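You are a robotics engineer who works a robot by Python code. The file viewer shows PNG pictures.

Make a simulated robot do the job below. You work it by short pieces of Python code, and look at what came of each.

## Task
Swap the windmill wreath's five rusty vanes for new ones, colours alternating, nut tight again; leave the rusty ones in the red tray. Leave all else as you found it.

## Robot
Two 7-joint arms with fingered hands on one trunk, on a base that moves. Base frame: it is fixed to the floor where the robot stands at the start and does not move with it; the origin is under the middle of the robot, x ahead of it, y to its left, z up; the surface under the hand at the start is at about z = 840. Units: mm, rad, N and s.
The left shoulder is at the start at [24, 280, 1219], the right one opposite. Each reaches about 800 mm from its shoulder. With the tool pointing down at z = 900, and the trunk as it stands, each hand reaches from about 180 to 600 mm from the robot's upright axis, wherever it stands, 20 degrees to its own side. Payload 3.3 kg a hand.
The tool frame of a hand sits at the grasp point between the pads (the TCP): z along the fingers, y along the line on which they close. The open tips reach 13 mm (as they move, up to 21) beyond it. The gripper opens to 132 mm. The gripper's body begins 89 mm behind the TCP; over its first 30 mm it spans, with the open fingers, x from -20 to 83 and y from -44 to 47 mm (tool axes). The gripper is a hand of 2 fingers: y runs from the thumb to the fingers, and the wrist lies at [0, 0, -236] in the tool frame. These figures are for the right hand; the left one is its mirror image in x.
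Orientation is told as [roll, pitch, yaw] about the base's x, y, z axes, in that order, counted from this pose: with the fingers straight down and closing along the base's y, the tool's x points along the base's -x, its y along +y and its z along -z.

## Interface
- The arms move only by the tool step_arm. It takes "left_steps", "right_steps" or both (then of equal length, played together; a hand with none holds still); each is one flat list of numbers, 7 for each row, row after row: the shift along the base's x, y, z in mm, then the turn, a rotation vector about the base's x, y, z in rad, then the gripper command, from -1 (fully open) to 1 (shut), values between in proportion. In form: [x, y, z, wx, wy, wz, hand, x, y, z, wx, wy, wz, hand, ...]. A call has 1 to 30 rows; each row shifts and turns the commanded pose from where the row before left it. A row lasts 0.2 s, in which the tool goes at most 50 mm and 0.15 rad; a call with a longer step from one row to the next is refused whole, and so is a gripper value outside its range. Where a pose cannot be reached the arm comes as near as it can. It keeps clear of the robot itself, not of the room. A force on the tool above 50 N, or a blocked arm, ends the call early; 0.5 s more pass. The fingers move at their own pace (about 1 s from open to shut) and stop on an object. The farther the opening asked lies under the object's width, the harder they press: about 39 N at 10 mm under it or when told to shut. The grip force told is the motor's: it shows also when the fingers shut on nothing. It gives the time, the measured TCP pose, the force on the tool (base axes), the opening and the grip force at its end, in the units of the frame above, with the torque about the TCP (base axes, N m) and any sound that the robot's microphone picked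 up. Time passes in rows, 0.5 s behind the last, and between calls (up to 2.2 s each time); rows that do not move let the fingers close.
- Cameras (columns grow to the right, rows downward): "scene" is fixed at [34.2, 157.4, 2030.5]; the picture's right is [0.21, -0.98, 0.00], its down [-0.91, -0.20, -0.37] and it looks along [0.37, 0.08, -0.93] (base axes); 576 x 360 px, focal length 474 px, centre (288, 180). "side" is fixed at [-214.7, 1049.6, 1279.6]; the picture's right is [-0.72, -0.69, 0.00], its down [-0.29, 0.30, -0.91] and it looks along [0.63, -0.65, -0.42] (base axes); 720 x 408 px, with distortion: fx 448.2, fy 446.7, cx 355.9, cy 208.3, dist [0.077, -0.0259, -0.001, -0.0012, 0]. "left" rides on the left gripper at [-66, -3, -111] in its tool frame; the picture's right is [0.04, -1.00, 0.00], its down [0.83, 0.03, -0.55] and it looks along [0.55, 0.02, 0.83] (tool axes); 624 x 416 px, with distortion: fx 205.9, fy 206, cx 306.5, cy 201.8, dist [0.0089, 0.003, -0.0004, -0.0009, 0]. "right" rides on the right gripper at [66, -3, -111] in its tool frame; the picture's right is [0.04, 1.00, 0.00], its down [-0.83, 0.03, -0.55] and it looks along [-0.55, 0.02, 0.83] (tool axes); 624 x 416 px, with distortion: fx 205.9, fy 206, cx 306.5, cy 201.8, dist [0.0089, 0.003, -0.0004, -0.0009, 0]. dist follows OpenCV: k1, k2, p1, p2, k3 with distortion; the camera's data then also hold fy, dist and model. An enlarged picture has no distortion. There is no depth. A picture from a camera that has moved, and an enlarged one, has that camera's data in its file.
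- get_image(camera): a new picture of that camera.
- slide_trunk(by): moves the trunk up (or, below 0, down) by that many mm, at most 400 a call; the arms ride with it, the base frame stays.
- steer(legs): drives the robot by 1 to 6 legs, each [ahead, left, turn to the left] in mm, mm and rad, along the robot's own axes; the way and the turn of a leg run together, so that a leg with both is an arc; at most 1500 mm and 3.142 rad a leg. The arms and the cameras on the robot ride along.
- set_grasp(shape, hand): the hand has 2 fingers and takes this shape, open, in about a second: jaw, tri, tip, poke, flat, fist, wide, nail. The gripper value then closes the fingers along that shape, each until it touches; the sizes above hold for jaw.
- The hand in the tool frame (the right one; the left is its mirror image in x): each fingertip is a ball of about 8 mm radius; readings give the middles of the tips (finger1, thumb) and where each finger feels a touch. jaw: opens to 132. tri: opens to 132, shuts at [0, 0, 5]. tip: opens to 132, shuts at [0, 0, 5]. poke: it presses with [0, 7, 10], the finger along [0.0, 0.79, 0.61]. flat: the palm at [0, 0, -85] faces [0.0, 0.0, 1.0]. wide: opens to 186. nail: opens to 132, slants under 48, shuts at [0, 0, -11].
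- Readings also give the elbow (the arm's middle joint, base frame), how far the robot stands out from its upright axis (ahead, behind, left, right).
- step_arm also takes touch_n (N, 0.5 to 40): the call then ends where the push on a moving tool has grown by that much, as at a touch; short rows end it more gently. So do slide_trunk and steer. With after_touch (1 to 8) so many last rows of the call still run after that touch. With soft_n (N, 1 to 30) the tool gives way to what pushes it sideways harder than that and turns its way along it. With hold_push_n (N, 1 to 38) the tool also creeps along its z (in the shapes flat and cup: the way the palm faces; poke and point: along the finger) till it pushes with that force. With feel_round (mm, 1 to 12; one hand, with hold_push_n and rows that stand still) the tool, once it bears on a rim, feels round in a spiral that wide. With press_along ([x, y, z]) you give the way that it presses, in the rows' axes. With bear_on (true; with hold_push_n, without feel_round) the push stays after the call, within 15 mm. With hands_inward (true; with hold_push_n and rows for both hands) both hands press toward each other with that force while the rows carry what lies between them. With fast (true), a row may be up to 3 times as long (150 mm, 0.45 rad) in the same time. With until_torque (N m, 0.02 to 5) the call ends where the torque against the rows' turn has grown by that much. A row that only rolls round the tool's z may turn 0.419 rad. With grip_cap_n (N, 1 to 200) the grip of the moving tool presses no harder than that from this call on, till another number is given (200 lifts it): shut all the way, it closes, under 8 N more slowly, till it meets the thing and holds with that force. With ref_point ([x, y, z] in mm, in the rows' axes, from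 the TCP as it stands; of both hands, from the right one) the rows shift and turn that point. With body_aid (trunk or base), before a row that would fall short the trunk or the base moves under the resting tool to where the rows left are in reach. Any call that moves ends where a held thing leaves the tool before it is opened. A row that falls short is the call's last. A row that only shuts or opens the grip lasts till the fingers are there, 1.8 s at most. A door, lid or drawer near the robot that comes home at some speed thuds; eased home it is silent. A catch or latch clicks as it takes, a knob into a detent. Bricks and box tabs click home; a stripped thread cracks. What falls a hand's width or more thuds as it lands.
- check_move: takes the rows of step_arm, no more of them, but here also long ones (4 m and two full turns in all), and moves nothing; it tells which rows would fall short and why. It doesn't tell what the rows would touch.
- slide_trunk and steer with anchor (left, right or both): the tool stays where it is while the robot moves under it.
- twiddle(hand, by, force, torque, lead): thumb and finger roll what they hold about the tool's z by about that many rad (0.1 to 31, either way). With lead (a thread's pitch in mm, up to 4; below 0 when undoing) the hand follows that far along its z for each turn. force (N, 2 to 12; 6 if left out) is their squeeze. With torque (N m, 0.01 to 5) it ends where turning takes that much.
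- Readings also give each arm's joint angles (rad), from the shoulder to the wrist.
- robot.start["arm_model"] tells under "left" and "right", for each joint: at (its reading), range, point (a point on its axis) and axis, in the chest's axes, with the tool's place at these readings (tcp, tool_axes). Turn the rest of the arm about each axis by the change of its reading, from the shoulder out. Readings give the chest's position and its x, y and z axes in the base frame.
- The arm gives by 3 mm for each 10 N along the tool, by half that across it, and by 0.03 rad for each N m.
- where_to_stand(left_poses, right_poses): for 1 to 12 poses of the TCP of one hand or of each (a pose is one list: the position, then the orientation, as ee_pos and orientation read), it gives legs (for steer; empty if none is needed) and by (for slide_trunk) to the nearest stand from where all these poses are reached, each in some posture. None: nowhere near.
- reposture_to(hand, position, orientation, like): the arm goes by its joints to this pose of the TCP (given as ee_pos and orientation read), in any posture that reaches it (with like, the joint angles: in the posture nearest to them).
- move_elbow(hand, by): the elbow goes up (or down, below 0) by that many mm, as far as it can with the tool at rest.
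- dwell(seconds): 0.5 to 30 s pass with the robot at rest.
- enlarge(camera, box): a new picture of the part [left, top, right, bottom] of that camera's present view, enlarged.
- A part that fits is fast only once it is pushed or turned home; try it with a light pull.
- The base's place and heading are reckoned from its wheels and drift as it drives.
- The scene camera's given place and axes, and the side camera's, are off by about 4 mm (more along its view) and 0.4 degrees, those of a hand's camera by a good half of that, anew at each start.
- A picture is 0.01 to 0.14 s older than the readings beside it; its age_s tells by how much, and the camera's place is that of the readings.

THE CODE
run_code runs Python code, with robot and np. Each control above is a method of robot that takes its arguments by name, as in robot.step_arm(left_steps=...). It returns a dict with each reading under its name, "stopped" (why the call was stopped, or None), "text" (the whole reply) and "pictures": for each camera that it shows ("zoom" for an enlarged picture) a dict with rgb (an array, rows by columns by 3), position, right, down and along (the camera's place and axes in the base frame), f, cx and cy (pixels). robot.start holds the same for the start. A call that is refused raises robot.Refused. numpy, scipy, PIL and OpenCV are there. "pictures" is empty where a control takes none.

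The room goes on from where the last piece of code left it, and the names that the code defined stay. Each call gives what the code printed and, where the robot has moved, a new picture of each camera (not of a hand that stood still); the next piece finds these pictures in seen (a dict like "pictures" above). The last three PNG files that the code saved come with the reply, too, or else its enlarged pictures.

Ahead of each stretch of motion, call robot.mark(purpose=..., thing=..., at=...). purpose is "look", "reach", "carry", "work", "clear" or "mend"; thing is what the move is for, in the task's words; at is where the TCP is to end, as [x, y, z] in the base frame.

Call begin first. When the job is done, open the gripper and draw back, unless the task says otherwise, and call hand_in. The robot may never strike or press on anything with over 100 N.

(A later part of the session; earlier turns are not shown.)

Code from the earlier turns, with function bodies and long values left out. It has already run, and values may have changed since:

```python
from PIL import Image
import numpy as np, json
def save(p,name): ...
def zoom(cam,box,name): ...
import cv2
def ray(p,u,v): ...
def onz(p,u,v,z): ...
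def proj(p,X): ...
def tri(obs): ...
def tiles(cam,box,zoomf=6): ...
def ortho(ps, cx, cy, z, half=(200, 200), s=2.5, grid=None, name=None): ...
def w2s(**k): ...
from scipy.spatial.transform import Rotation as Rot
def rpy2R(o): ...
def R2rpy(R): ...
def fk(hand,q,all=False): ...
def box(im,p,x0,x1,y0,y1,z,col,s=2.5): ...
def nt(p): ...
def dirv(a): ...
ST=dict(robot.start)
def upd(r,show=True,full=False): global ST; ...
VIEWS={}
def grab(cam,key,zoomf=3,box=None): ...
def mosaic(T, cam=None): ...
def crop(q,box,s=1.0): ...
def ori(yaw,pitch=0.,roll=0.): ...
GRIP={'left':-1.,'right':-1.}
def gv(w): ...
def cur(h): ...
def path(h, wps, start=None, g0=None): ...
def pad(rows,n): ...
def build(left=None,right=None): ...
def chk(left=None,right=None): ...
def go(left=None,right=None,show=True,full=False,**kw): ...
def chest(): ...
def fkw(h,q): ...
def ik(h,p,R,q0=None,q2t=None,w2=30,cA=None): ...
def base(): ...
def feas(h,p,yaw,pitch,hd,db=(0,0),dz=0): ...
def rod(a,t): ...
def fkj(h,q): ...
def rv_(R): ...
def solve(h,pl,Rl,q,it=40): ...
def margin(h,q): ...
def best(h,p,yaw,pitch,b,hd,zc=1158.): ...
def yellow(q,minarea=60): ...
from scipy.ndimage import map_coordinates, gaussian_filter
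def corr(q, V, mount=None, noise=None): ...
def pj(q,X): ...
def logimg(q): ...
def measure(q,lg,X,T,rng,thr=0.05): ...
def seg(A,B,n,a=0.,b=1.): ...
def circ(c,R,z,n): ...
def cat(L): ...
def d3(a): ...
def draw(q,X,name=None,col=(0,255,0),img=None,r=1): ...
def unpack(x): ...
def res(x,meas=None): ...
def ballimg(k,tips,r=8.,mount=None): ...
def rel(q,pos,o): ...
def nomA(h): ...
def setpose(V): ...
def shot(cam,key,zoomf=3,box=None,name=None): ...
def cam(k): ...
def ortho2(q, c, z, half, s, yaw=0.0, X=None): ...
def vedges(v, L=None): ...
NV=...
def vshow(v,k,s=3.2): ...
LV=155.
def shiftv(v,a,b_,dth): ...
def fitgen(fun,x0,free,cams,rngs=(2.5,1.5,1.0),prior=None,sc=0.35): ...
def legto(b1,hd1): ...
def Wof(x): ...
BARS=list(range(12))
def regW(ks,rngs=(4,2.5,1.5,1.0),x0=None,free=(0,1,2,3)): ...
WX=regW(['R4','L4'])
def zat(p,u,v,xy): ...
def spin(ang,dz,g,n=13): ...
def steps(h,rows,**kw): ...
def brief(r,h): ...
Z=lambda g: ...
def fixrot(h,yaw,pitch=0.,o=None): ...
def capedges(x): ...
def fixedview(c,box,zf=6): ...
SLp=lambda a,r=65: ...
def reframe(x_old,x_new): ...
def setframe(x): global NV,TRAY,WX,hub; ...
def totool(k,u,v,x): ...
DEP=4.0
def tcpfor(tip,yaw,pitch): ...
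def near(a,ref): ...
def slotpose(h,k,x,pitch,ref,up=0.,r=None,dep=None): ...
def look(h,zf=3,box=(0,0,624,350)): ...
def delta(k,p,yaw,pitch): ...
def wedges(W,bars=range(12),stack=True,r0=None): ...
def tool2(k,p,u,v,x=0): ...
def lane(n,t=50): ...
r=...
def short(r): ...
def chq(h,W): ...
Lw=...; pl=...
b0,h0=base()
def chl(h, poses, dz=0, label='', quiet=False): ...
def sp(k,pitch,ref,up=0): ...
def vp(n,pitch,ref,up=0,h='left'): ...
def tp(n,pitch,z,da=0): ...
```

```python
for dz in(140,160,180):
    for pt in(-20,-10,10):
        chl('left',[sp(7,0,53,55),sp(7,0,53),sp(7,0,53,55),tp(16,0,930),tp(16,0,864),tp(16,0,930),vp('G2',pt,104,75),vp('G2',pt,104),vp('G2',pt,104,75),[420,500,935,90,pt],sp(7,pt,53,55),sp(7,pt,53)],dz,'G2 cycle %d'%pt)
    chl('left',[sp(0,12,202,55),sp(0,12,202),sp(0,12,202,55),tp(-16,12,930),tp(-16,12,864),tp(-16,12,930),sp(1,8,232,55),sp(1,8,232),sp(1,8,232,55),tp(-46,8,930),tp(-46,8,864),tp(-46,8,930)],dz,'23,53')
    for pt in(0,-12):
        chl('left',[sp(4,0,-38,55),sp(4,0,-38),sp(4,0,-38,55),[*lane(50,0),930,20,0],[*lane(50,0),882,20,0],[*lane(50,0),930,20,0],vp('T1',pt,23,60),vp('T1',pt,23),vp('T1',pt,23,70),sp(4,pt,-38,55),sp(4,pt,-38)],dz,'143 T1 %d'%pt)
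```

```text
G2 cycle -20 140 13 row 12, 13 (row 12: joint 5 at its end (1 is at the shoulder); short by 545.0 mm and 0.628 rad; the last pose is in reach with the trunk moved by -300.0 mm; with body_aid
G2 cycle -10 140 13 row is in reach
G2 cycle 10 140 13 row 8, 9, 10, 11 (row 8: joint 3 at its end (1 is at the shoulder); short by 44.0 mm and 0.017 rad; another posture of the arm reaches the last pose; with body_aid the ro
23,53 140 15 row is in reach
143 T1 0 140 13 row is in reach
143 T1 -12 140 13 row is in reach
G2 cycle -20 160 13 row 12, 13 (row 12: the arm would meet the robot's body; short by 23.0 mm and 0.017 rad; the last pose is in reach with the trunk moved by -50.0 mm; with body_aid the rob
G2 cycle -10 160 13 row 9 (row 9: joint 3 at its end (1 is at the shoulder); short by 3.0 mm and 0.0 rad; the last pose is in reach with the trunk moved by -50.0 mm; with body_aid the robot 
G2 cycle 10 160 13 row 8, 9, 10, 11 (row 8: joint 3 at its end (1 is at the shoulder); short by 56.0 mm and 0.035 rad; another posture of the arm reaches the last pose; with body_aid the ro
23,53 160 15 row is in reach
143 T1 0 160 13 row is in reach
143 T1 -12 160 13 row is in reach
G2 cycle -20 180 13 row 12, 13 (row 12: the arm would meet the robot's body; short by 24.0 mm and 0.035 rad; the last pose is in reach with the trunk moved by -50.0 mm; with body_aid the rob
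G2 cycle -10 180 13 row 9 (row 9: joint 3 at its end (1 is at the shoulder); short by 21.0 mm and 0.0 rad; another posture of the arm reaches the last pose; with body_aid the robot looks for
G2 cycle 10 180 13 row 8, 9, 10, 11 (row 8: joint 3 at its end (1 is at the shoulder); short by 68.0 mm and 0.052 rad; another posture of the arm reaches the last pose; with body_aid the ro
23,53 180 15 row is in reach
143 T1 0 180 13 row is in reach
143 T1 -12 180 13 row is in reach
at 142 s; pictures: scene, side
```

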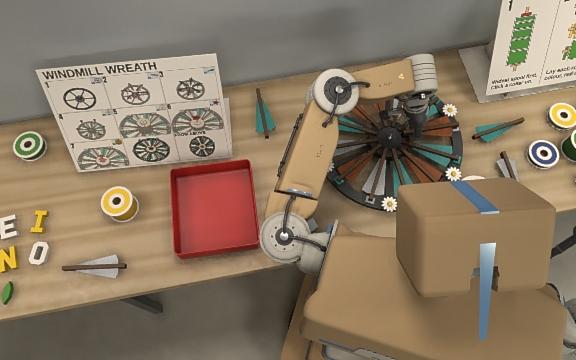

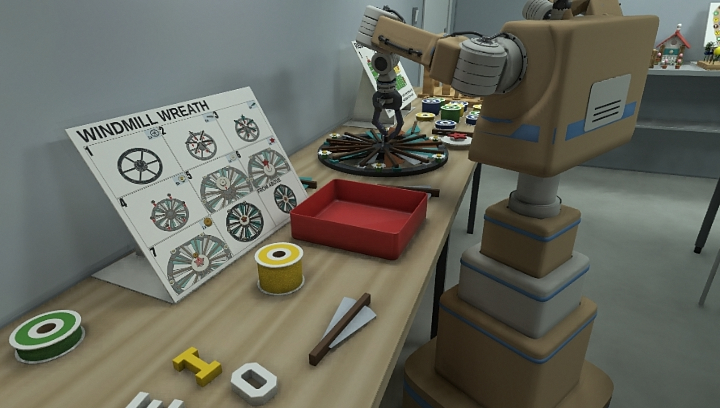

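```python
robot.mark(purpose='carry',thing='rusty vane',at=[*lane(46),864])
r=upd(robot.slide_trunk(by=140)); print(r['chest position'],r['left_fingertips'],r.get('left_touch'))
pl=lane(46)
Lw=[dict(p=[590,200,945],v=48),dict(p=[*pl,930],yaw=TRAY[2]+98,pitch=12,v=48)]
if not r['stopped'] and chq('left',Lw+[dict(p=[*pl,864])]):
    r=go(left=Lw); print(r['left_fingertips'],r.get('left_touch'),r['left_joint angles'],r['left_elbow'])
    k=look('left'); Image.fromarray(ortho2(cam(k),TRAY[:2],900,(170,170),2.5,TRAY[2],X=np.array([[*lane(a,b),900] for a in(-115,0,115) for b in(-104.5,0,104.5)]))).save('a.png')
```

```text
t 144.5 stopped: None
  left [688.8, -43.2, 1029.4] [0.007, 0.212, 1.963] F [0.1, -0.5, -0.7] T [0.02, 0.01, 0.01] w 7.1 g 14.6
  right [448.9, -416.3, 1076.7] [0.005, 0.0, 0.844] F [0.1, -0.4, 0.0] T [0.02, -0.02, 0.0] w 132.0 g 0.0
[207.2, -63.4, 1298.4] [[0.1, 10.5, 4.8], [-0.2, -11.3, 4.3]] [[2.8, 6.8, 9.8], [1.3, -7.4, 4.8]]
16 every row is in reach
t 148.6 stopped: None
  left [397.4, 493.4, 933.2] [-0.001, 0.205, 2.055] F [-0.4, 0.1, -0.1] T [0.0, 0.01, 0.02] w 7.0 g 6.9
  right [448.9, -413.8, 1077.9] [0.004, 0.0, 0.844] F [0.3, 0.7, 0.3] T [0.01, -0.02, 0.01] w 132.0 g 0.1
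[[0.0, 7.5, 4.2], [-0.3, -13.1, 4.8]] [[-0.7, 2.8, 6.1], [-0.6, -7.8, 4.8]] [1.424, 2.0, -1.782, 1.857, -1.127, 0.147, -1.138] [176.7, 500.3, 1302.6]
at 149 s; pictures: scene, right, left, side, a.png
```

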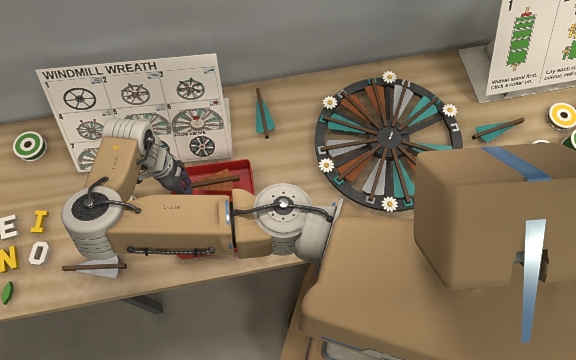

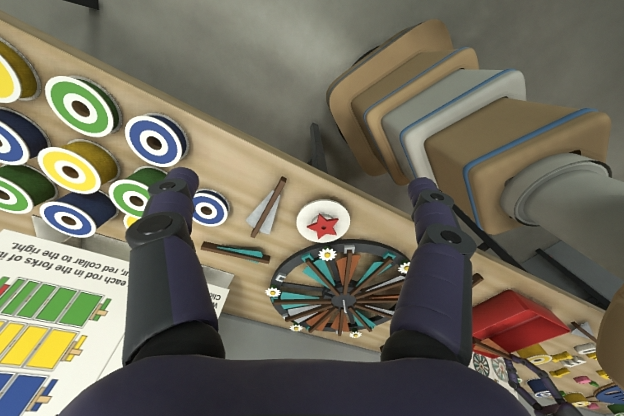

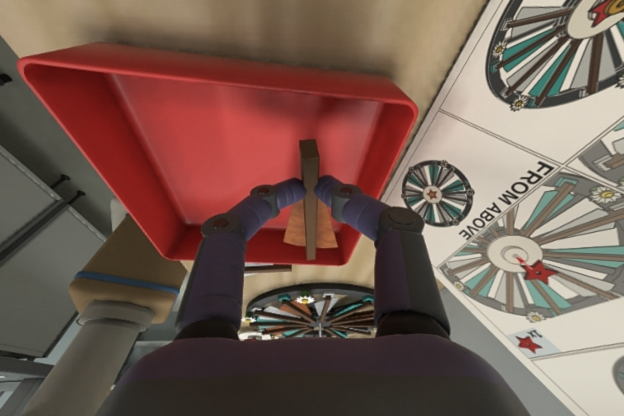

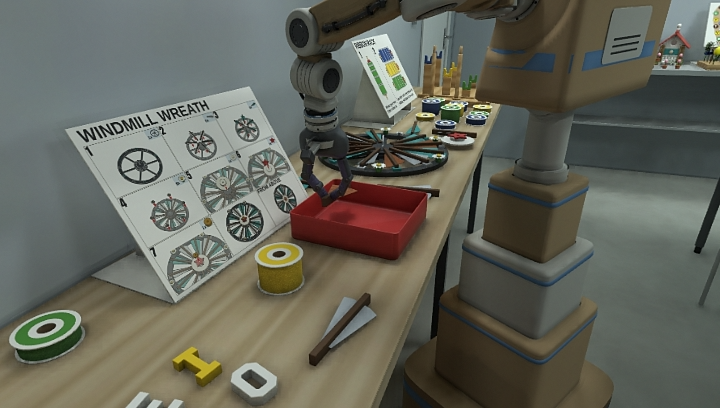

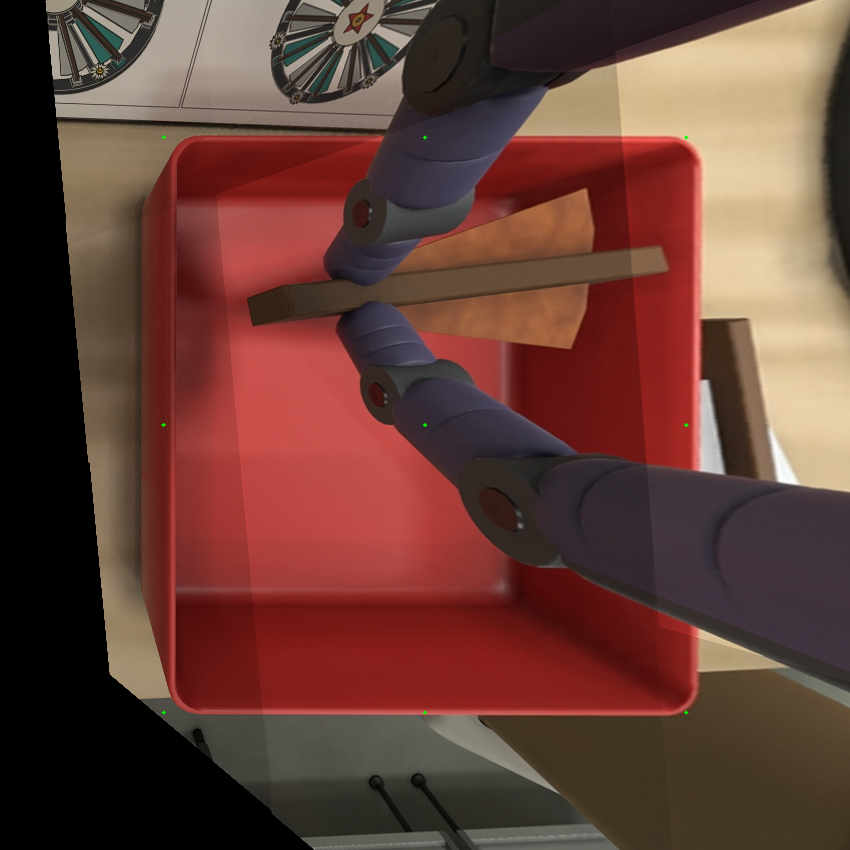

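```python
TRAY0=(365.4+1.6,429.4-4.2,20.6); setframe(WX)
r=go(left=[dict(p=[*lane(46),880],v=20)]); 
r=go(left=[dict(p=[*lane(46),862],v=4)],touch_n=2.5); print(r['left_fingertips'],r.get('left_touch'))
a=zoom('left',[200,110,420,320],'a.png')
```

```text
t 149.6 stopped: None
  left [397.9, 487.2, 878.7] [0.001, 0.205, 2.055] F [-0.5, 0.2, -0.2] T [0.0, 0.0, -0.01] w 7.0 g 6.9
  right [448.9, -413.7, 1077.8] [0.004, 0.0, 0.844] F [-1.0, -0.3, -0.1] T [0.03, 0.01, -0.03] w 132.0 g 0.0
t 151.3 stopped: stopped in row 5 (left hand): the force on the tool changed by as much as was asked; the commanded pose now lies on the row's line, as far along as the tool got
  left [398.6, 488.0, 866.0] [-0.001, 0.205, 2.055] F [-0.1, -0.6, 0.0] T [-0.02, -0.02, -0.01] w 6.2 g 8.7
  right [448.8, -413.8, 1077.9] [0.004, 0.001, 0.844] F [0.5, -0.1, -1.1] T [0.01, -0.01, -0.03] w 132.0 g 0.0
[[0.0, 8.5, 5.5], [-0.8, -10.7, 4.4]] [[0.0, 3.8, 5.0], [0.0, -6.0, 4.9]]
at 151 s; pictures: scene, left, side, a.png
```

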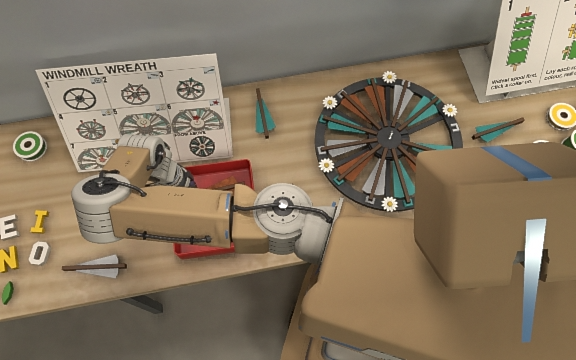

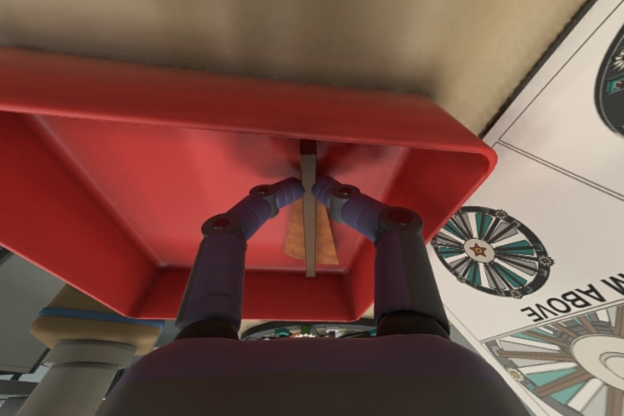

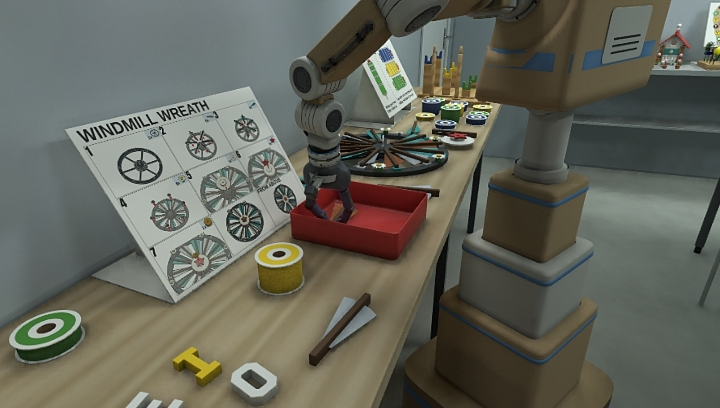

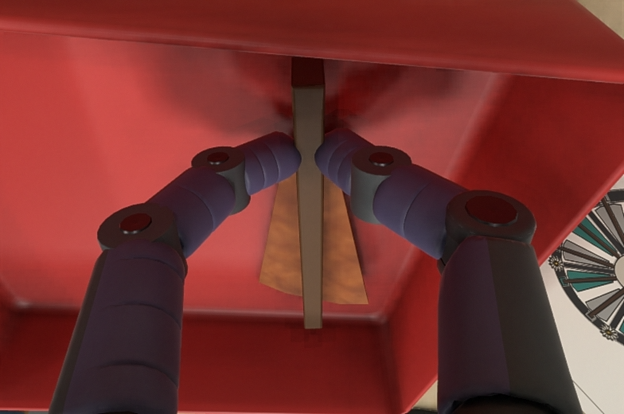

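```python
robot.mark(purpose='clear',thing='rusty vane',at=[*lane(46),925])
r=steps('left',[Z(gv(22))])
P=vp('G1',12,30,18); P2=vp('G1',12,30,62)
Lw=[dict(d=[0,0,14],v=14),dict(d=[0,0,48],v=48),dict(p=[500,330,930],yaw=60,pitch=12,v=48),dict(p=P2[:3],yaw=P[3],v=48),dict(p=P[:3],v=25)]
if chq('left',Lw+[dict(d=[0,0,-18])]):
    robot.mark(purpose='reach',thing='new grey vane',at=vp('G1',12,30)[:3])
    r=go(left=Lw); print(r['left_fingertips'],r['left_joint angles'])
    k=look('left'); v,i=fitgen(vedges,NV['G1'],[0,1,2],[cam(k)],(5,3,2,1.2,1)); print(v,i,NV['G1'])
    v2,i=fitgen(vedges,v,[0,1,2,3],[cam(k)],(1.2,1)); print(v2,i)
    Image.fromarray(draw(cam(k),vedges(v)[0],r=2)[150:1000,600:1250]).save('a.png')
```

```text
17 every row is in reach
t 155.9 stopped: None
  left [458.5, 235.2, 878.8] [-0.002, 0.214, 0.531] F [-0.4, 0.3, 0.3] T [-0.02, 0.01, -0.01] w 23.0 g 0.1
  right [447.9, -414.9, 1077.6] [0.004, 0.0, 0.844] F [0.2, -0.2, 0.2] T [0.0, -0.03, -0.01] w 132.0 g 0.1
[[0.4, 19.1, 4.4], [0.2, -20.3, 5.0]] [1.381, 1.045, -1.888, 2.114, -1.171, -0.12, -1.497]
[482.62 250.29 210.16 860.5    0.  ] (74, 0.96, 0.23) [np.float64(482.66946172617287), np.float64(250.7908010444045), np.float64(210.12037950828275), np.float64(860.5), np.float64(0.0)]
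[482.43 250.19 210.16 860.22   0.  ] (74, 0.96, 0.23)
at 156 s; pictures: scene, left, side, a.png
```

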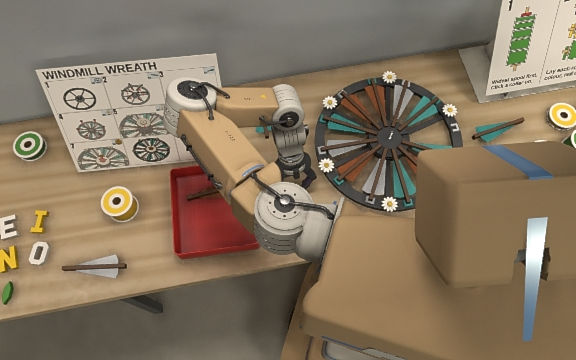

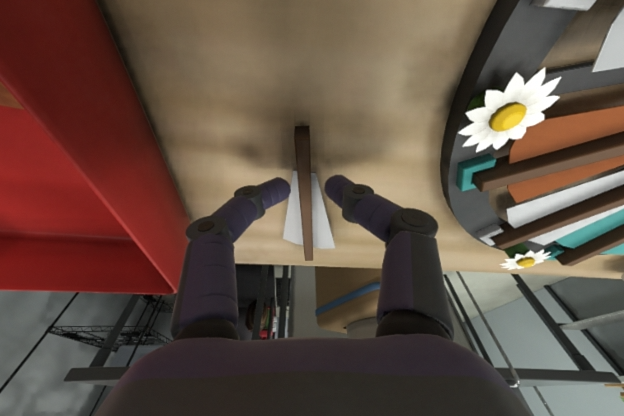

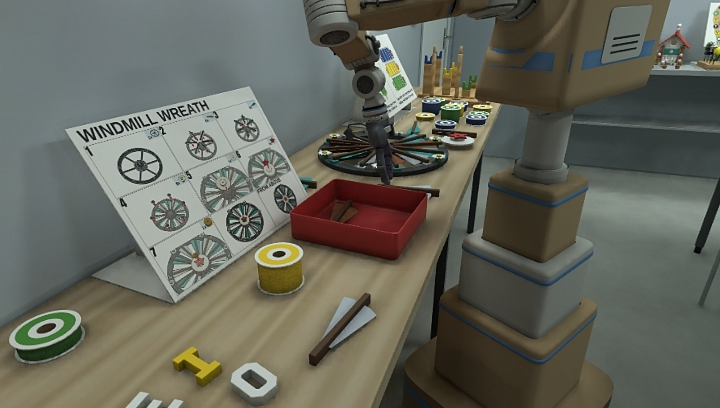

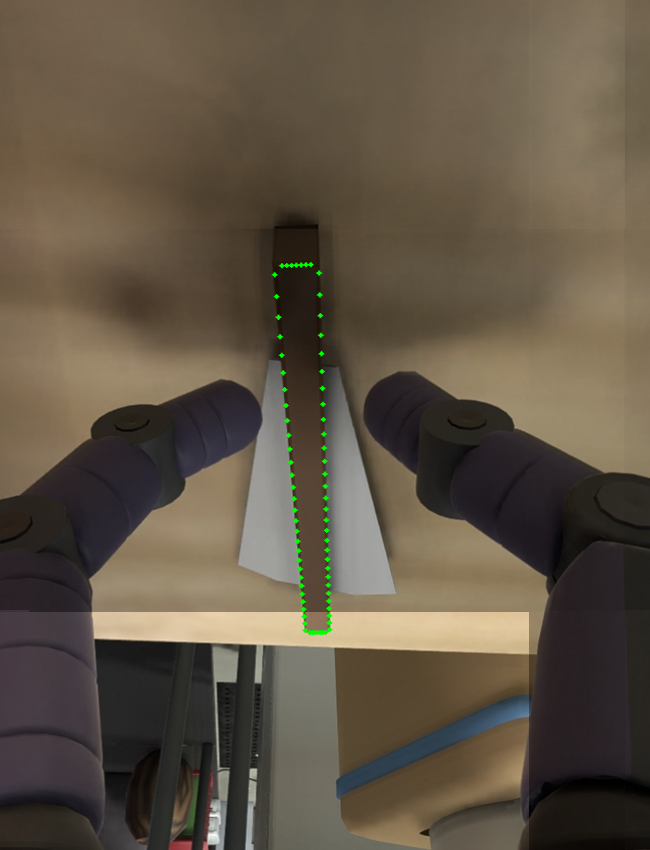

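```python
SG=27.3
def grippose(v,h,pitch,ref):
    y=near(v[2]+(180 if h=='left' else 0),ref); return tcpfor([*(np.array(v[:2])+SG*dirv(v[2])),v[3]-DEP],y,pitch),y
def inhand(k,v0,free=(0,1,2,3,4),rngs=(3,2,1.2,0.8)):
    v,i=fitgen(vedges,v0,free,[cam(k)],rngs,prior=[[5,5,5,1.0,8][j] for j in free]); V=VIEWS[k]; Rt=rpy2R(V['ori'])
    e=d3(v[2])*np.cos(np.radians(v[4]))+[0,0,np.sin(np.radians(v[4]))]; A=np.array([v[0],v[1],v[3]]); B=A+LV*e
    return v,i,Rt.T@(A-V['pos']),Rt.T@(B-V['pos'])
def fromtool(k,A,B):
    V=VIEWS[k]; Rt=rpy2R(V['ori']); A=V['pos']+Rt@A; B=V['pos']+Rt@B; e=(B-A)/np.linalg.norm(B-A)
    return [A[0],A[1],np.degrees(np.arctan2(e[1],e[0]))%360,A[2],np.degrees(np.arcsin(e[2]))]
def nominal(h,pitch):
    v=[0,0,0,0,0]; p,y=grippose(v,h,pitch,0); Rt=ori(y,pitch); return Rt.T@(-p),Rt.T@(np.array([LV,0,0])-p)
pg,yaw=grippose(v,'left',12,30); d,rv=delta(k,pg,yaw,12); print(d,rv); g=gv(22)
r=steps('left',[[d[0],d[1],d[2]*0.4,*rv,g],[0,0,d[2]*0.35,0,0,0,g],[0,0,d[2]*0.25,0,0,0,g],Z(g),Z(1),Z(1),Z(1)],grip_cap_n=25); brief(r,'left'); print(r['left_fingertips'],r.get('left_touch'))
robot.mark(purpose='carry',thing='new grey vane',at=sp(9,12,113)[:3])
r=go(left=[dict(d=[0,0,5],v=5),dict(d=[0,0,12],v=12),dict(d=[0,0,48],v=24)]); print(r['left_fingertips'],r.get('left_touch'))
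k=look('left'); A0,B0=nominal('left',12); print(A0,B0); v,i,A,B=inhand(k,fromtool(k,A0,B0)); print(v,i,A,B)
Image.fromarray(draw(cam(k),vedges(v)[0],r=2)[300:950,650:1200]).save('a.png')
```

```text
[  0.18   2.06 -17.74] [ 0.01 -0.   -0.  ]
159.0 None [459.0, 236.6, 860.3] [-0.005, 0.208, 0.523] F [-0.6, -0.4, 1.0] mean [-0.16, -0.28, 0.14] T [-0.02, -0.01, 0.0] w 7.8 g 10.7 q7 -1.548 []
[[-0.5, 12.4, 5.0], [-0.7, -9.2, 4.2]] [[1.0, 7.9, 6.9], [1.1, -3.8, 5.0]]
t 160.4 stopped: stopped in row 4 (left hand): the held thing left the tool; the commanded pose is now the measured one
  left [461.6, 236.6, 913.6] [-0.01, 0.204, 0.522] F [0.2, -0.6, -0.9] T [-0.04, 0.02, -0.03] w 0.2 g 8.0
  right [448.2, -414.8, 1077.5] [0.005, 0.0, 0.844] F [0.3, 0.2, 0.5] T [0.02, -0.04, -0.02] w 132.0 g 0.1
[[0.9, 7.7, 4.5], [0.3, -6.8, 4.7]] None
[-25.87   0.    -4.59] [125.74  -0.    27.64]
[484.9  252.97 210.9  912.51   1.65] (32, 0.84, 0.05) [-28.06   1.65  -4.84] [124.48  -0.8   22.54]
at 160 s; pictures: scene, left, side, a.png
```

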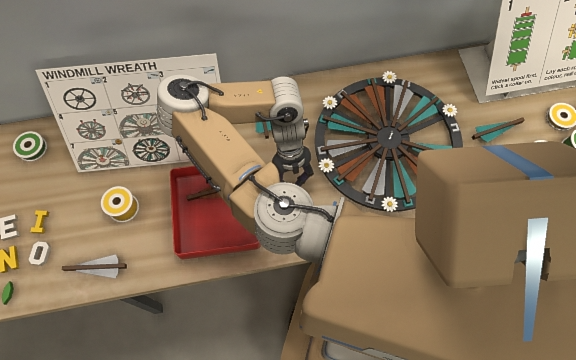

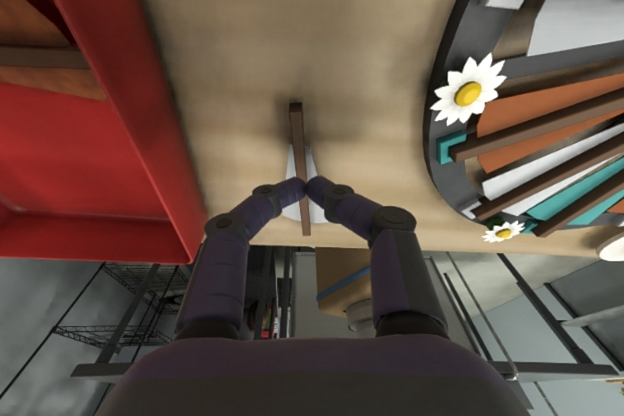

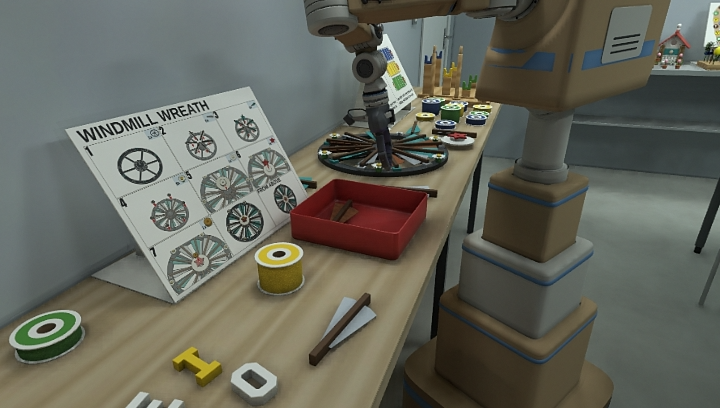

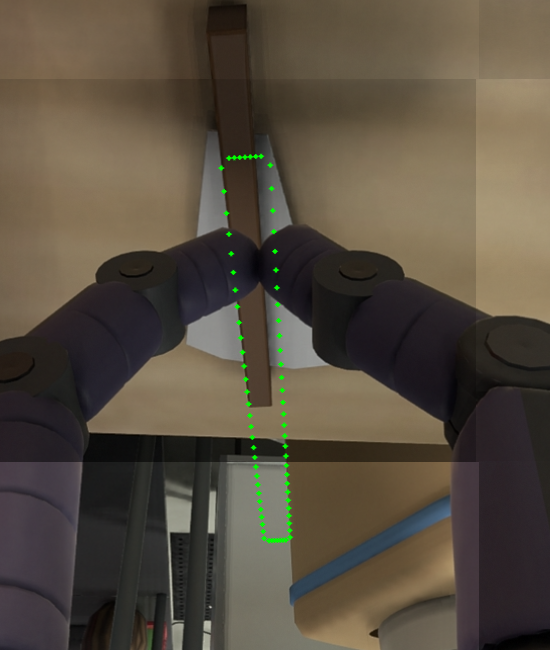

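```python
v,i=fitgen(vedges,NV['G1'],[0,1,2],[cam(k)],(6,4,3,2,1.2,1)); print(v,i)
DEP=7.0; SG=27.6
pg,yaw=grippose(v,'left',12,30); d,rv=delta(k,pg,yaw,12); print(d,rv); g=gv(22)
robot.mark(purpose='mend',thing='new grey vane: grip again, deeper',at=list(pg))
r=steps('left',[[d[0],d[1],d[2]*0.25,*rv,g],[0,0,d[2]*0.25,0,0,0,g],[0,0,d[2]*0.25,0,0,0,g],[0,0,d[2]*0.15,0,0,0,g],[0,0,d[2]*0.1,0,0,0,g],Z(g)],grip_cap_n=12); brief(r,'left'); print(r['left_fingertips'],r.get('left_touch'))
k=look('left'); v,i,A,B=inhand(k,v,(0,1,2)); print(v,i,A,B,nominal('left',12))
a=zoom('left',[250,130,370,230],'a.png'); b=zoom('side',[365,165,415,200],'b.png')
```

```text
[484.78 257.38 210.47 860.5    0.  ] (66, 0.77, 0.27)
[  0.81   6.6  -55.14] [0.01 0.01 0.01]
161.8 None [459.8, 242.9, 858.0] [0.0, 0.203, 0.532] F [0.3, 0.5, 0.6] mean None T [0.0, -0.02, -0.01] w 19.6 g 0.1 q7 -1.567 []
[[0.4, 19.3, 5.2], [-0.1, -18.6, 4.9]] None
[482.83 258.48 210.75 860.5    0.  ] (74, 0.86, 0.2) [-25.52   0.59  -7.14] [126.31  -0.07  24.06] (array([-25.54,   0.  ,  -7.59]), array([126.07,  -0.  ,  24.64]))
at 162 s; pictures: scene, left, side, a.png, b.png
```

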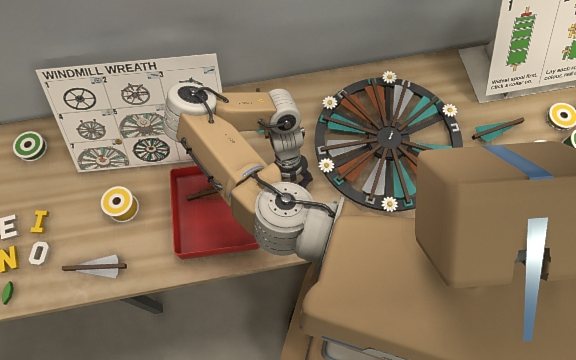

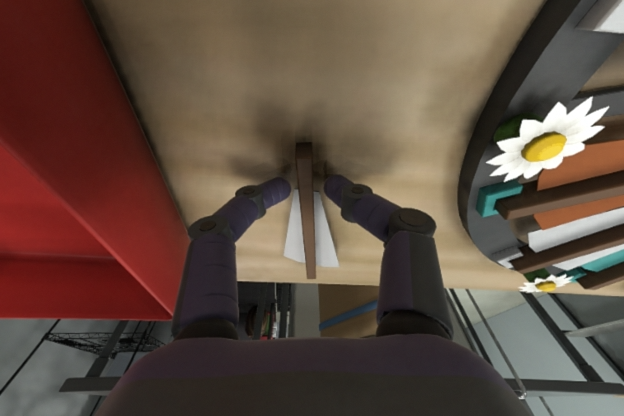

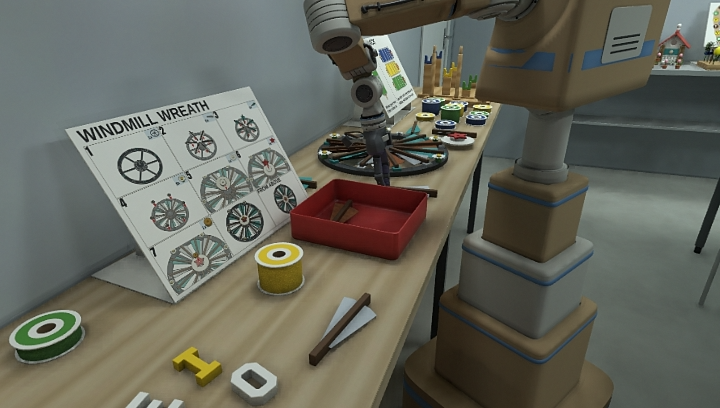

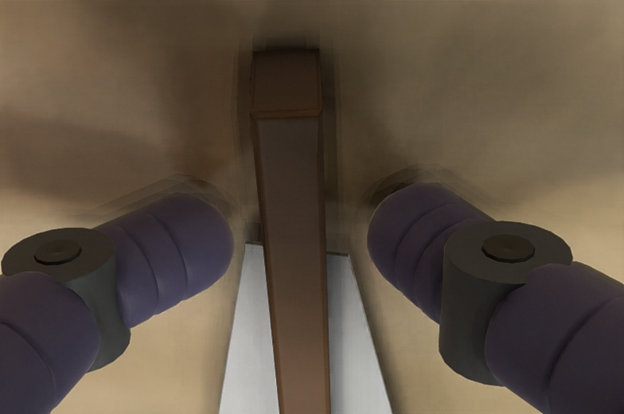

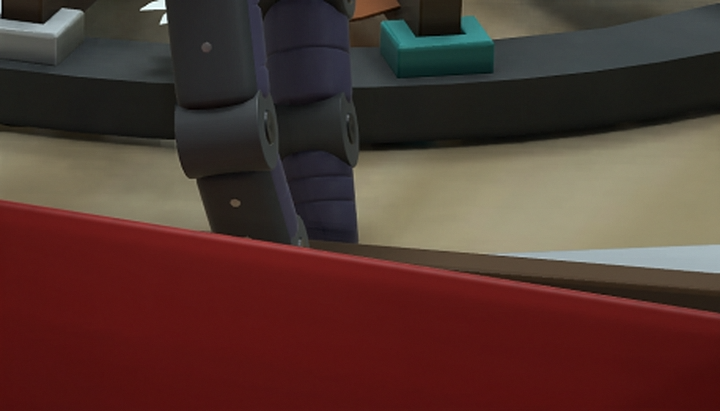

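```python
r=steps('left',[Z(1),Z(1),Z(1),Z(1)],grip_cap_n=12); brief(r,'left'); print(r['left_fingertips'],r.get('left_touch'))
k=look('left'); v,i,A,B=inhand(k,fromtool(k,A,B)); print(v,i,A,B); a=zoom('left',[250,130,370,230],'a.png')
r=steps('left',[[0,0,3,0,0,0,1],[0,0,5,0,0,0,1],Z(1),Z(1)]); brief(r,'left'); print(r['left_fingertips'],r.get('left_touch'))
k=look('left'); v,i,A,B=inhand(k,fromtool(k,A,B)); print(v,i,A,B); b=zoom('left',[250,130,370,230],'b.png')
Image.fromarray(draw(cam(k),vedges(v)[0],r=2)[300:950,650:1200]).save('c.png')
```

```text
163.4 None [459.7, 242.8, 858.3] [0.0, 0.203, 0.532] F [0.3, -0.1, 0.6] mean [-0.1, 0.0, 0.29] T [-0.03, 0.01, -0.04] w 6.7 g 5.5 q7 -1.567 []
[[0.5, 11.1, 5.1], [-0.6, -11.1, 3.7]] [[0.9, 5.7, 5.9], [1.6, -5.0, 5.2]]
[483.35 256.44 207.53 862.34  -0.8 ] (73, 0.95, 0.17) [-24.66  -1.39  -8.49] [126.54   6.67  24.66]
164.3 None [461.7, 244.8, 866.3] [-0.002, 0.201, 0.532] F [0.0, -0.3, -0.3] mean [0.2, 0.26, -0.31] T [0.01, -0.04, 0.02] w 6.8 g 5.4 q7 -1.552 []
[[0.5, 11.1, 5.1], [-0.6, -11.1, 3.7]] [[1.4, 6.2, 5.6], [0.5, -5.8, 5.4]]
[483.25 256.03 207.79 870.28  -2.25] (69, 1.0, 0.06) [-23.77  -1.14  -9.32] [126.62   5.94  27.51]
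at 164 s; pictures: scene, left, side, a.png, b.png, c.png
```

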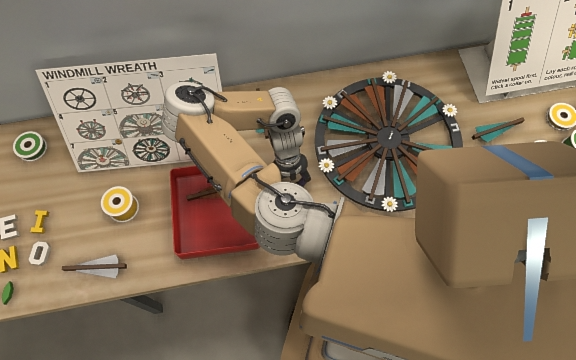

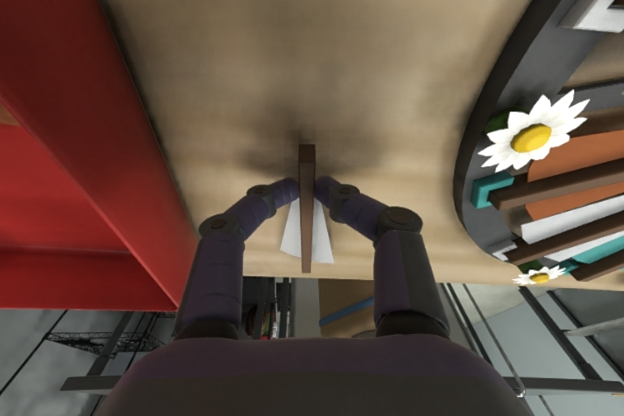

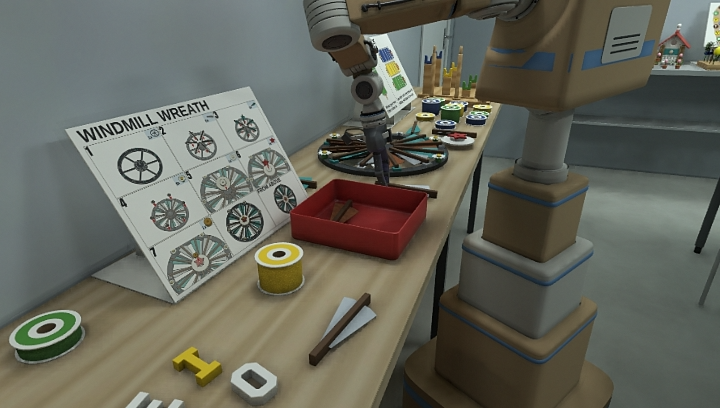

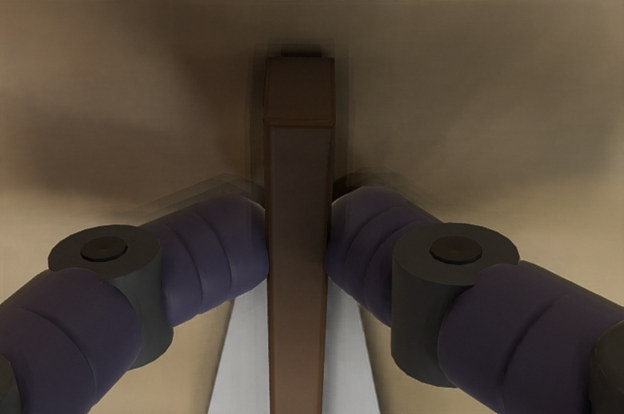

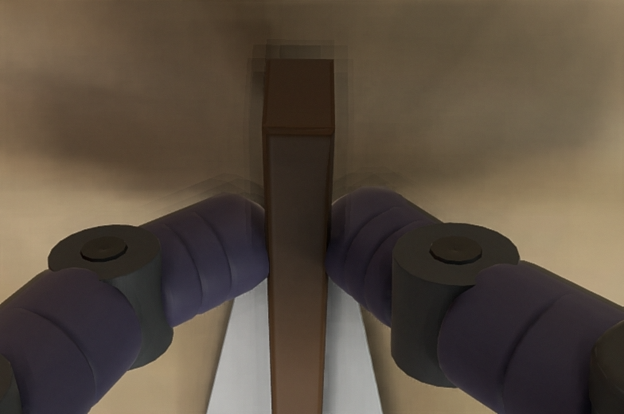

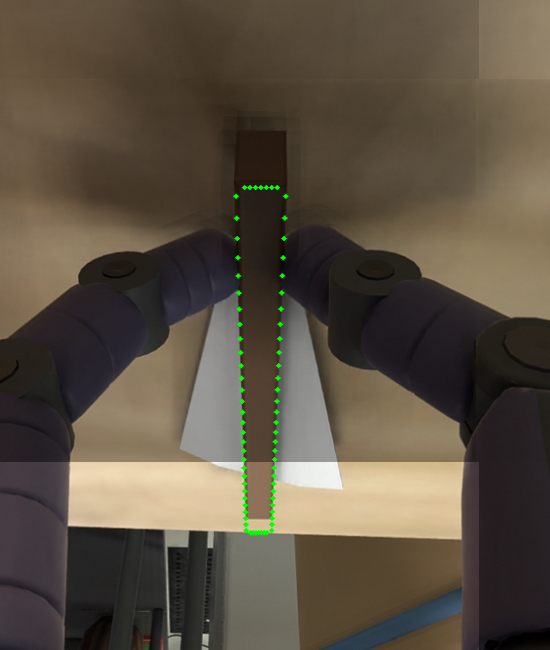

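```python
robot.mark(purpose='mend',thing='new grey vane: grip farther from the blade',at=[465,246,858])
r=steps('left',[[0,0,-5,0,0,0,1],[0,0,-3,0,0,0,1],Z(gv(20))]); brief(r,'left')
k=look('left'); v,i=fitgen(vedges,[483,257,208,860.5,0],[0,1,2],[cam(k)],(4,3,2,1.2,1)); print(v,i)
SG=21.0
pg,yaw=grippose(v,'left',12,30); d,rv=delta(k,pg,yaw,12); print(d,rv); g=gv(20)
r=steps('left',[[*d,*rv,g],Z(g),Z(1),Z(1),Z(1),Z(1)],grip_cap_n=14); brief(r,'left'); print(r['left_fingertips'],r.get('left_touch'))
k=look('left'); v,i,A,B=inhand(k,fromtool(k,*nominal('left',12))); print(v,i,A,B,nominal('left',12)); a=zoom('left',[250,130,370,230],'a.png')
```

```text
165.6 None [460.1, 243.8, 858.2] [0.0, 0.203, 0.532] F [0.6, 0.2, -0.6] mean None T [-0.01, 0.01, 0.01] w 20.0 g 0.0 q7 -1.567 []
[482.85 255.41 207.64 860.5    0.  ] (74, 0.86, 0.19)
[5.04 2.35 0.28] [-0.    0.01 -0.05]
167.9 None [464.5, 245.9, 857.5] [0.004, 0.212, 0.482] F [1.0, -0.3, 0.4] mean [0.14, -0.11, -0.13] T [0.0, -0.02, 0.03] w 5.9 g 14.0 q7 -1.63 []
[[0.8, 10.3, 4.3], [0.2, -9.1, 4.0]] [[-0.6, 4.3, 5.2], [0.1, -5.5, 4.3]]
[484.37 255.79 207.49 861.84  -0.81] (71, 0.97, 0.19) [-19.36  -0.19  -8.15] [131.7   -0.1   26.56] (array([-19.09,   0.  ,  -6.21]), array([132.53,  -0.  ,  26.01]))
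at 168 s; pictures: scene, left, side, a.png
```

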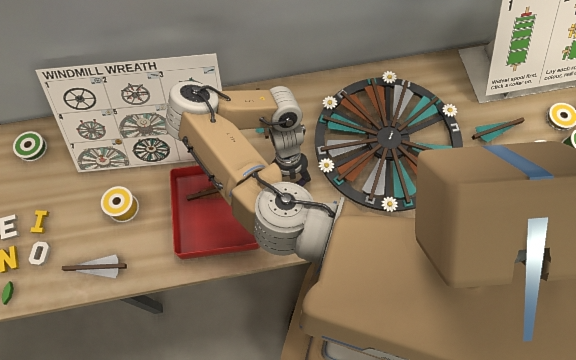

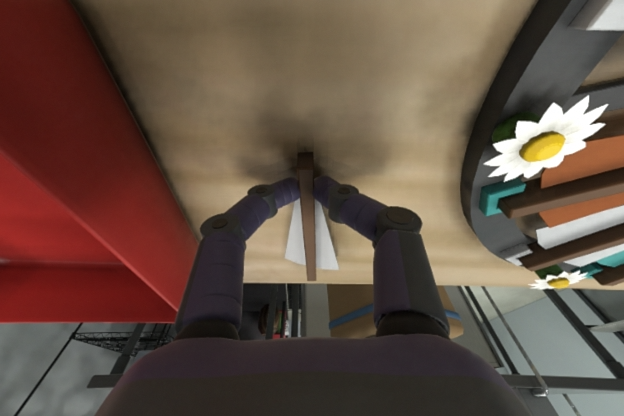

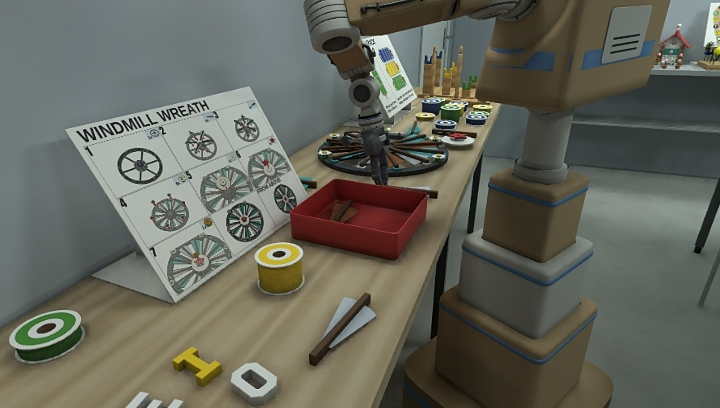

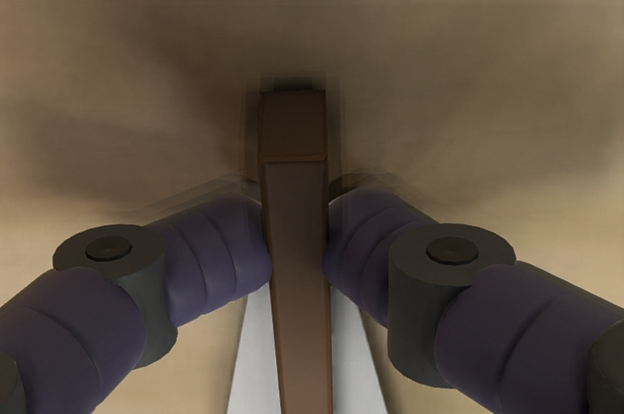

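```python
def endv(k,v,span=(-16,6)):
    # slope from the place of the far end's edge in the picture
    q=cam(k); lg=logimg(q); sl=np.arange(span[0],span[1],0.05); e=d3(v[2]); l=d3(v[2]+90); o=np.array([v[0],v[1],v[3]])
    P=o+LV*(np.cos(np.radians(sl))[:,None]*e+np.sin(np.radians(sl))[:,None]*np.array([0,0,1.]))
    col=0
    for a in(-2,0,2):
        u,_=pj(q,P+a*l); col=col+np.stack([map_coordinates(lg[...,c],[u[:,1]-.5,u[:,0]-.5],order=1,mode='nearest') for c in range(3)],1)/3
    ref=np.median(col[:30],axis=0); dist=np.linalg.norm(col-ref,axis=1); gr=np.linalg.norm(col[6:]-col[:-6],axis=1)
    for j in range(30,len(gr)-1):
        if gr[j]>0.12 and gr[j]>=gr[max(j-8,0):j+9].max() and dist[min(j+12,len(dist)-1)]>0.25: return sl[j+3]
    return None
def inhand2(k,A,B):
    v=fromtool(k,A,B); v,i,A,B=inhand(k,v,(0,1,2,3),(3,2)); s=endv(k,v)
    if s is not None: v[4]=s
    v,i,A,B=inhand(k,v,(0,1,2,3),(1.5,1)); s=endv(k,v)
    if s is not None: v[4]=s
    return inhand(k,v,(0,1,2,3,4),(1,0.7))
robot.mark(purpose='carry',thing='new grey vane',at=sp(9,12,113)[:3])
r=steps('left',[[0,0,3,0,0,0,1],[0,0,6,0,0,0,1],[0,0,8,0,0,0,1],[0,0,5,0,0,0,1]]); brief(r,'left'); print(r['left_fingertips'],r.get('left_touch'))
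k=look('left'); v,i,A,B=inhand2(k,A,B); print(v,i,A,B)
Image.fromarray(draw(cam(k),vedges(v)[0],r=2)[300:950,650:1200]).save('c.png')
```

```text
169.0 None [465.3, 246.9, 881.4] [0.002, 0.211, 0.482] F [-0.6, 0.4, -0.7] mean None T [-0.02, -0.06, -0.03] w 5.9 g 13.8 q7 -1.581 []
[[0.8, 10.3, 4.3], [0.2, -9.1, 4.0]] [[-0.4, 5.1, 4.8], [0.3, -4.8, 3.5]]
[482.46 258.13 207.9  887.68 -13.13] (61, 0.84, 0.11) [-19.36  -0.02 -10.21] [120.79  -1.18  55.97]
at 169 s; pictures: scene, left, side, c.png
```

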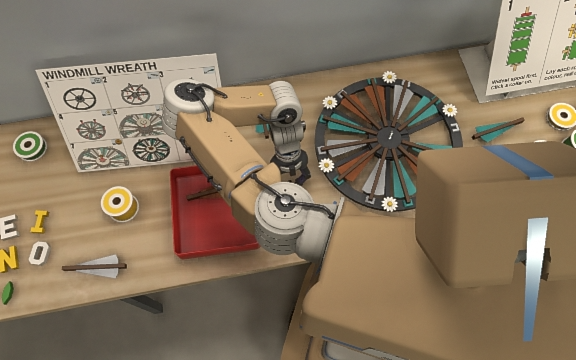

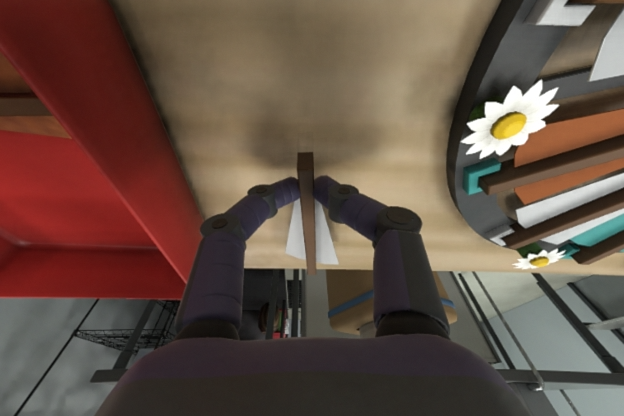

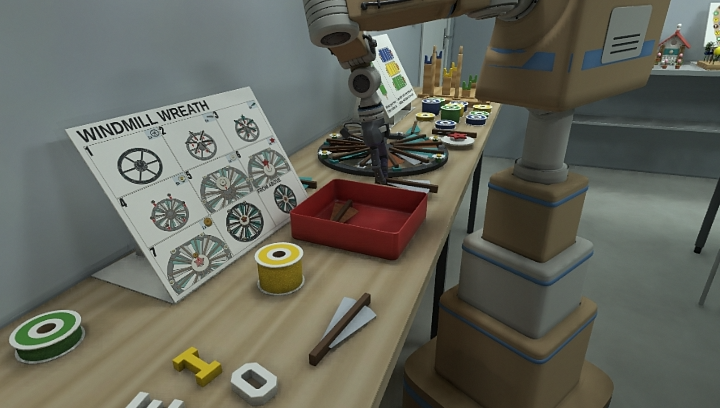

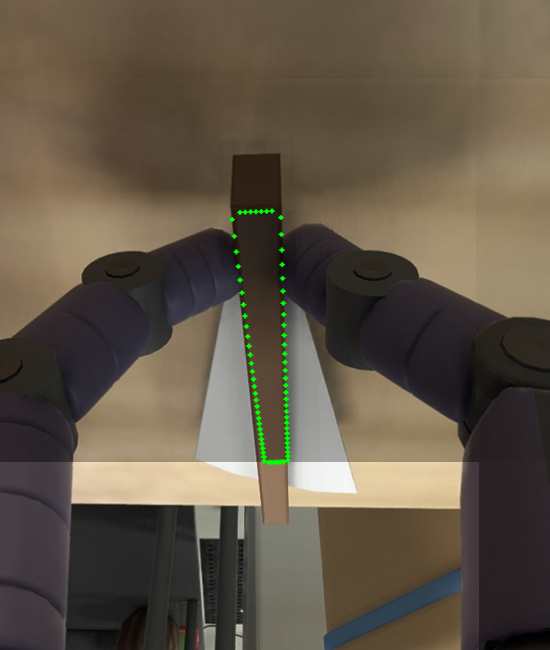

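```python
def mosaic(T,cam=None):
    f=T[0]['f']
    e=np.array([(-p['cx']/p['f']*f,-p['cy']/p['f']*f,(p['rgb'].shape[1]-p['cx'])/p['f']*f,(p['rgb'].shape[0]-p['cy'])/p['f']*f) for p in T])
    x0,y0=e[:,0].min(),e[:,1].min(); W_=int(e[:,2].max()-x0); H=int(e[:,3].max()-y0)
    acc=np.zeros((H,W_,3),'float32'); ws=np.zeros((H,W_),'float32')
    order=np.argsort([abs(p['cx']-p['rgb'].shape[1]/2)+abs(p['cy']-p['rgb'].shape[0]/2) for p in T])
    for j in order:
        p=T[j]; s=f/p['f']; M_=np.array([[s,0,-p['cx']*s-x0],[0,s,-p['cy']*s-y0]]); M_[:,2]+=0.5*s-0.5
        rgb=np.asarray(p['rgb']).astype('float32'); h,w=rgb.shape[:2]
        wt=np.minimum(np.minimum(np.arange(h)+1,h-np.arange(h))[:,None],np.minimum(np.arange(w)+1,w-np.arange(w))[None,:]).clip(0,40).astype('float32')
        im=cv2.warpAffine(rgb,M_,(W_,H),flags=cv2.INTER_LINEAR,borderMode=cv2.BORDER_REPLICATE); wt=cv2.warpAffine(wt,M_,(W_,H))
        ov=(wt>2)&(ws>2)
        if ov.sum()>300:
            a=(acc[ov]/ws[ov][:,None]); b_=im[ov]; im=im*np.median((a+3)/(b_+3),axis=0)
        acc+=im*wt[...,None]; ws+=wt
    q={k:T[0][k] for k in('position','right','down','along')}; q.update(f=f,cx=-x0,cy=-y0,rgb=np.clip(acc/np.maximum(ws,1e-3)[...,None],0,255).astype('uint8')); return q
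k=look('left'); v,i,A,B=inhand2(k,*nominal('left',12)); print(v,i,A,B)
Image.fromarray(draw(cam(k),vedges(v)[0],r=2)[300:950,650:1200]).save('c.png')
b=zoom('side',[370,165,450,205],'b.png')
```

```text
[480.98 257.19 207.66 885.36  -0.3 ] (59, 0.97, 0.07) [-18.14  -0.17  -7.58] [133.22  -0.65  25.81]
at 169 s; pictures: c.png, b.png
```

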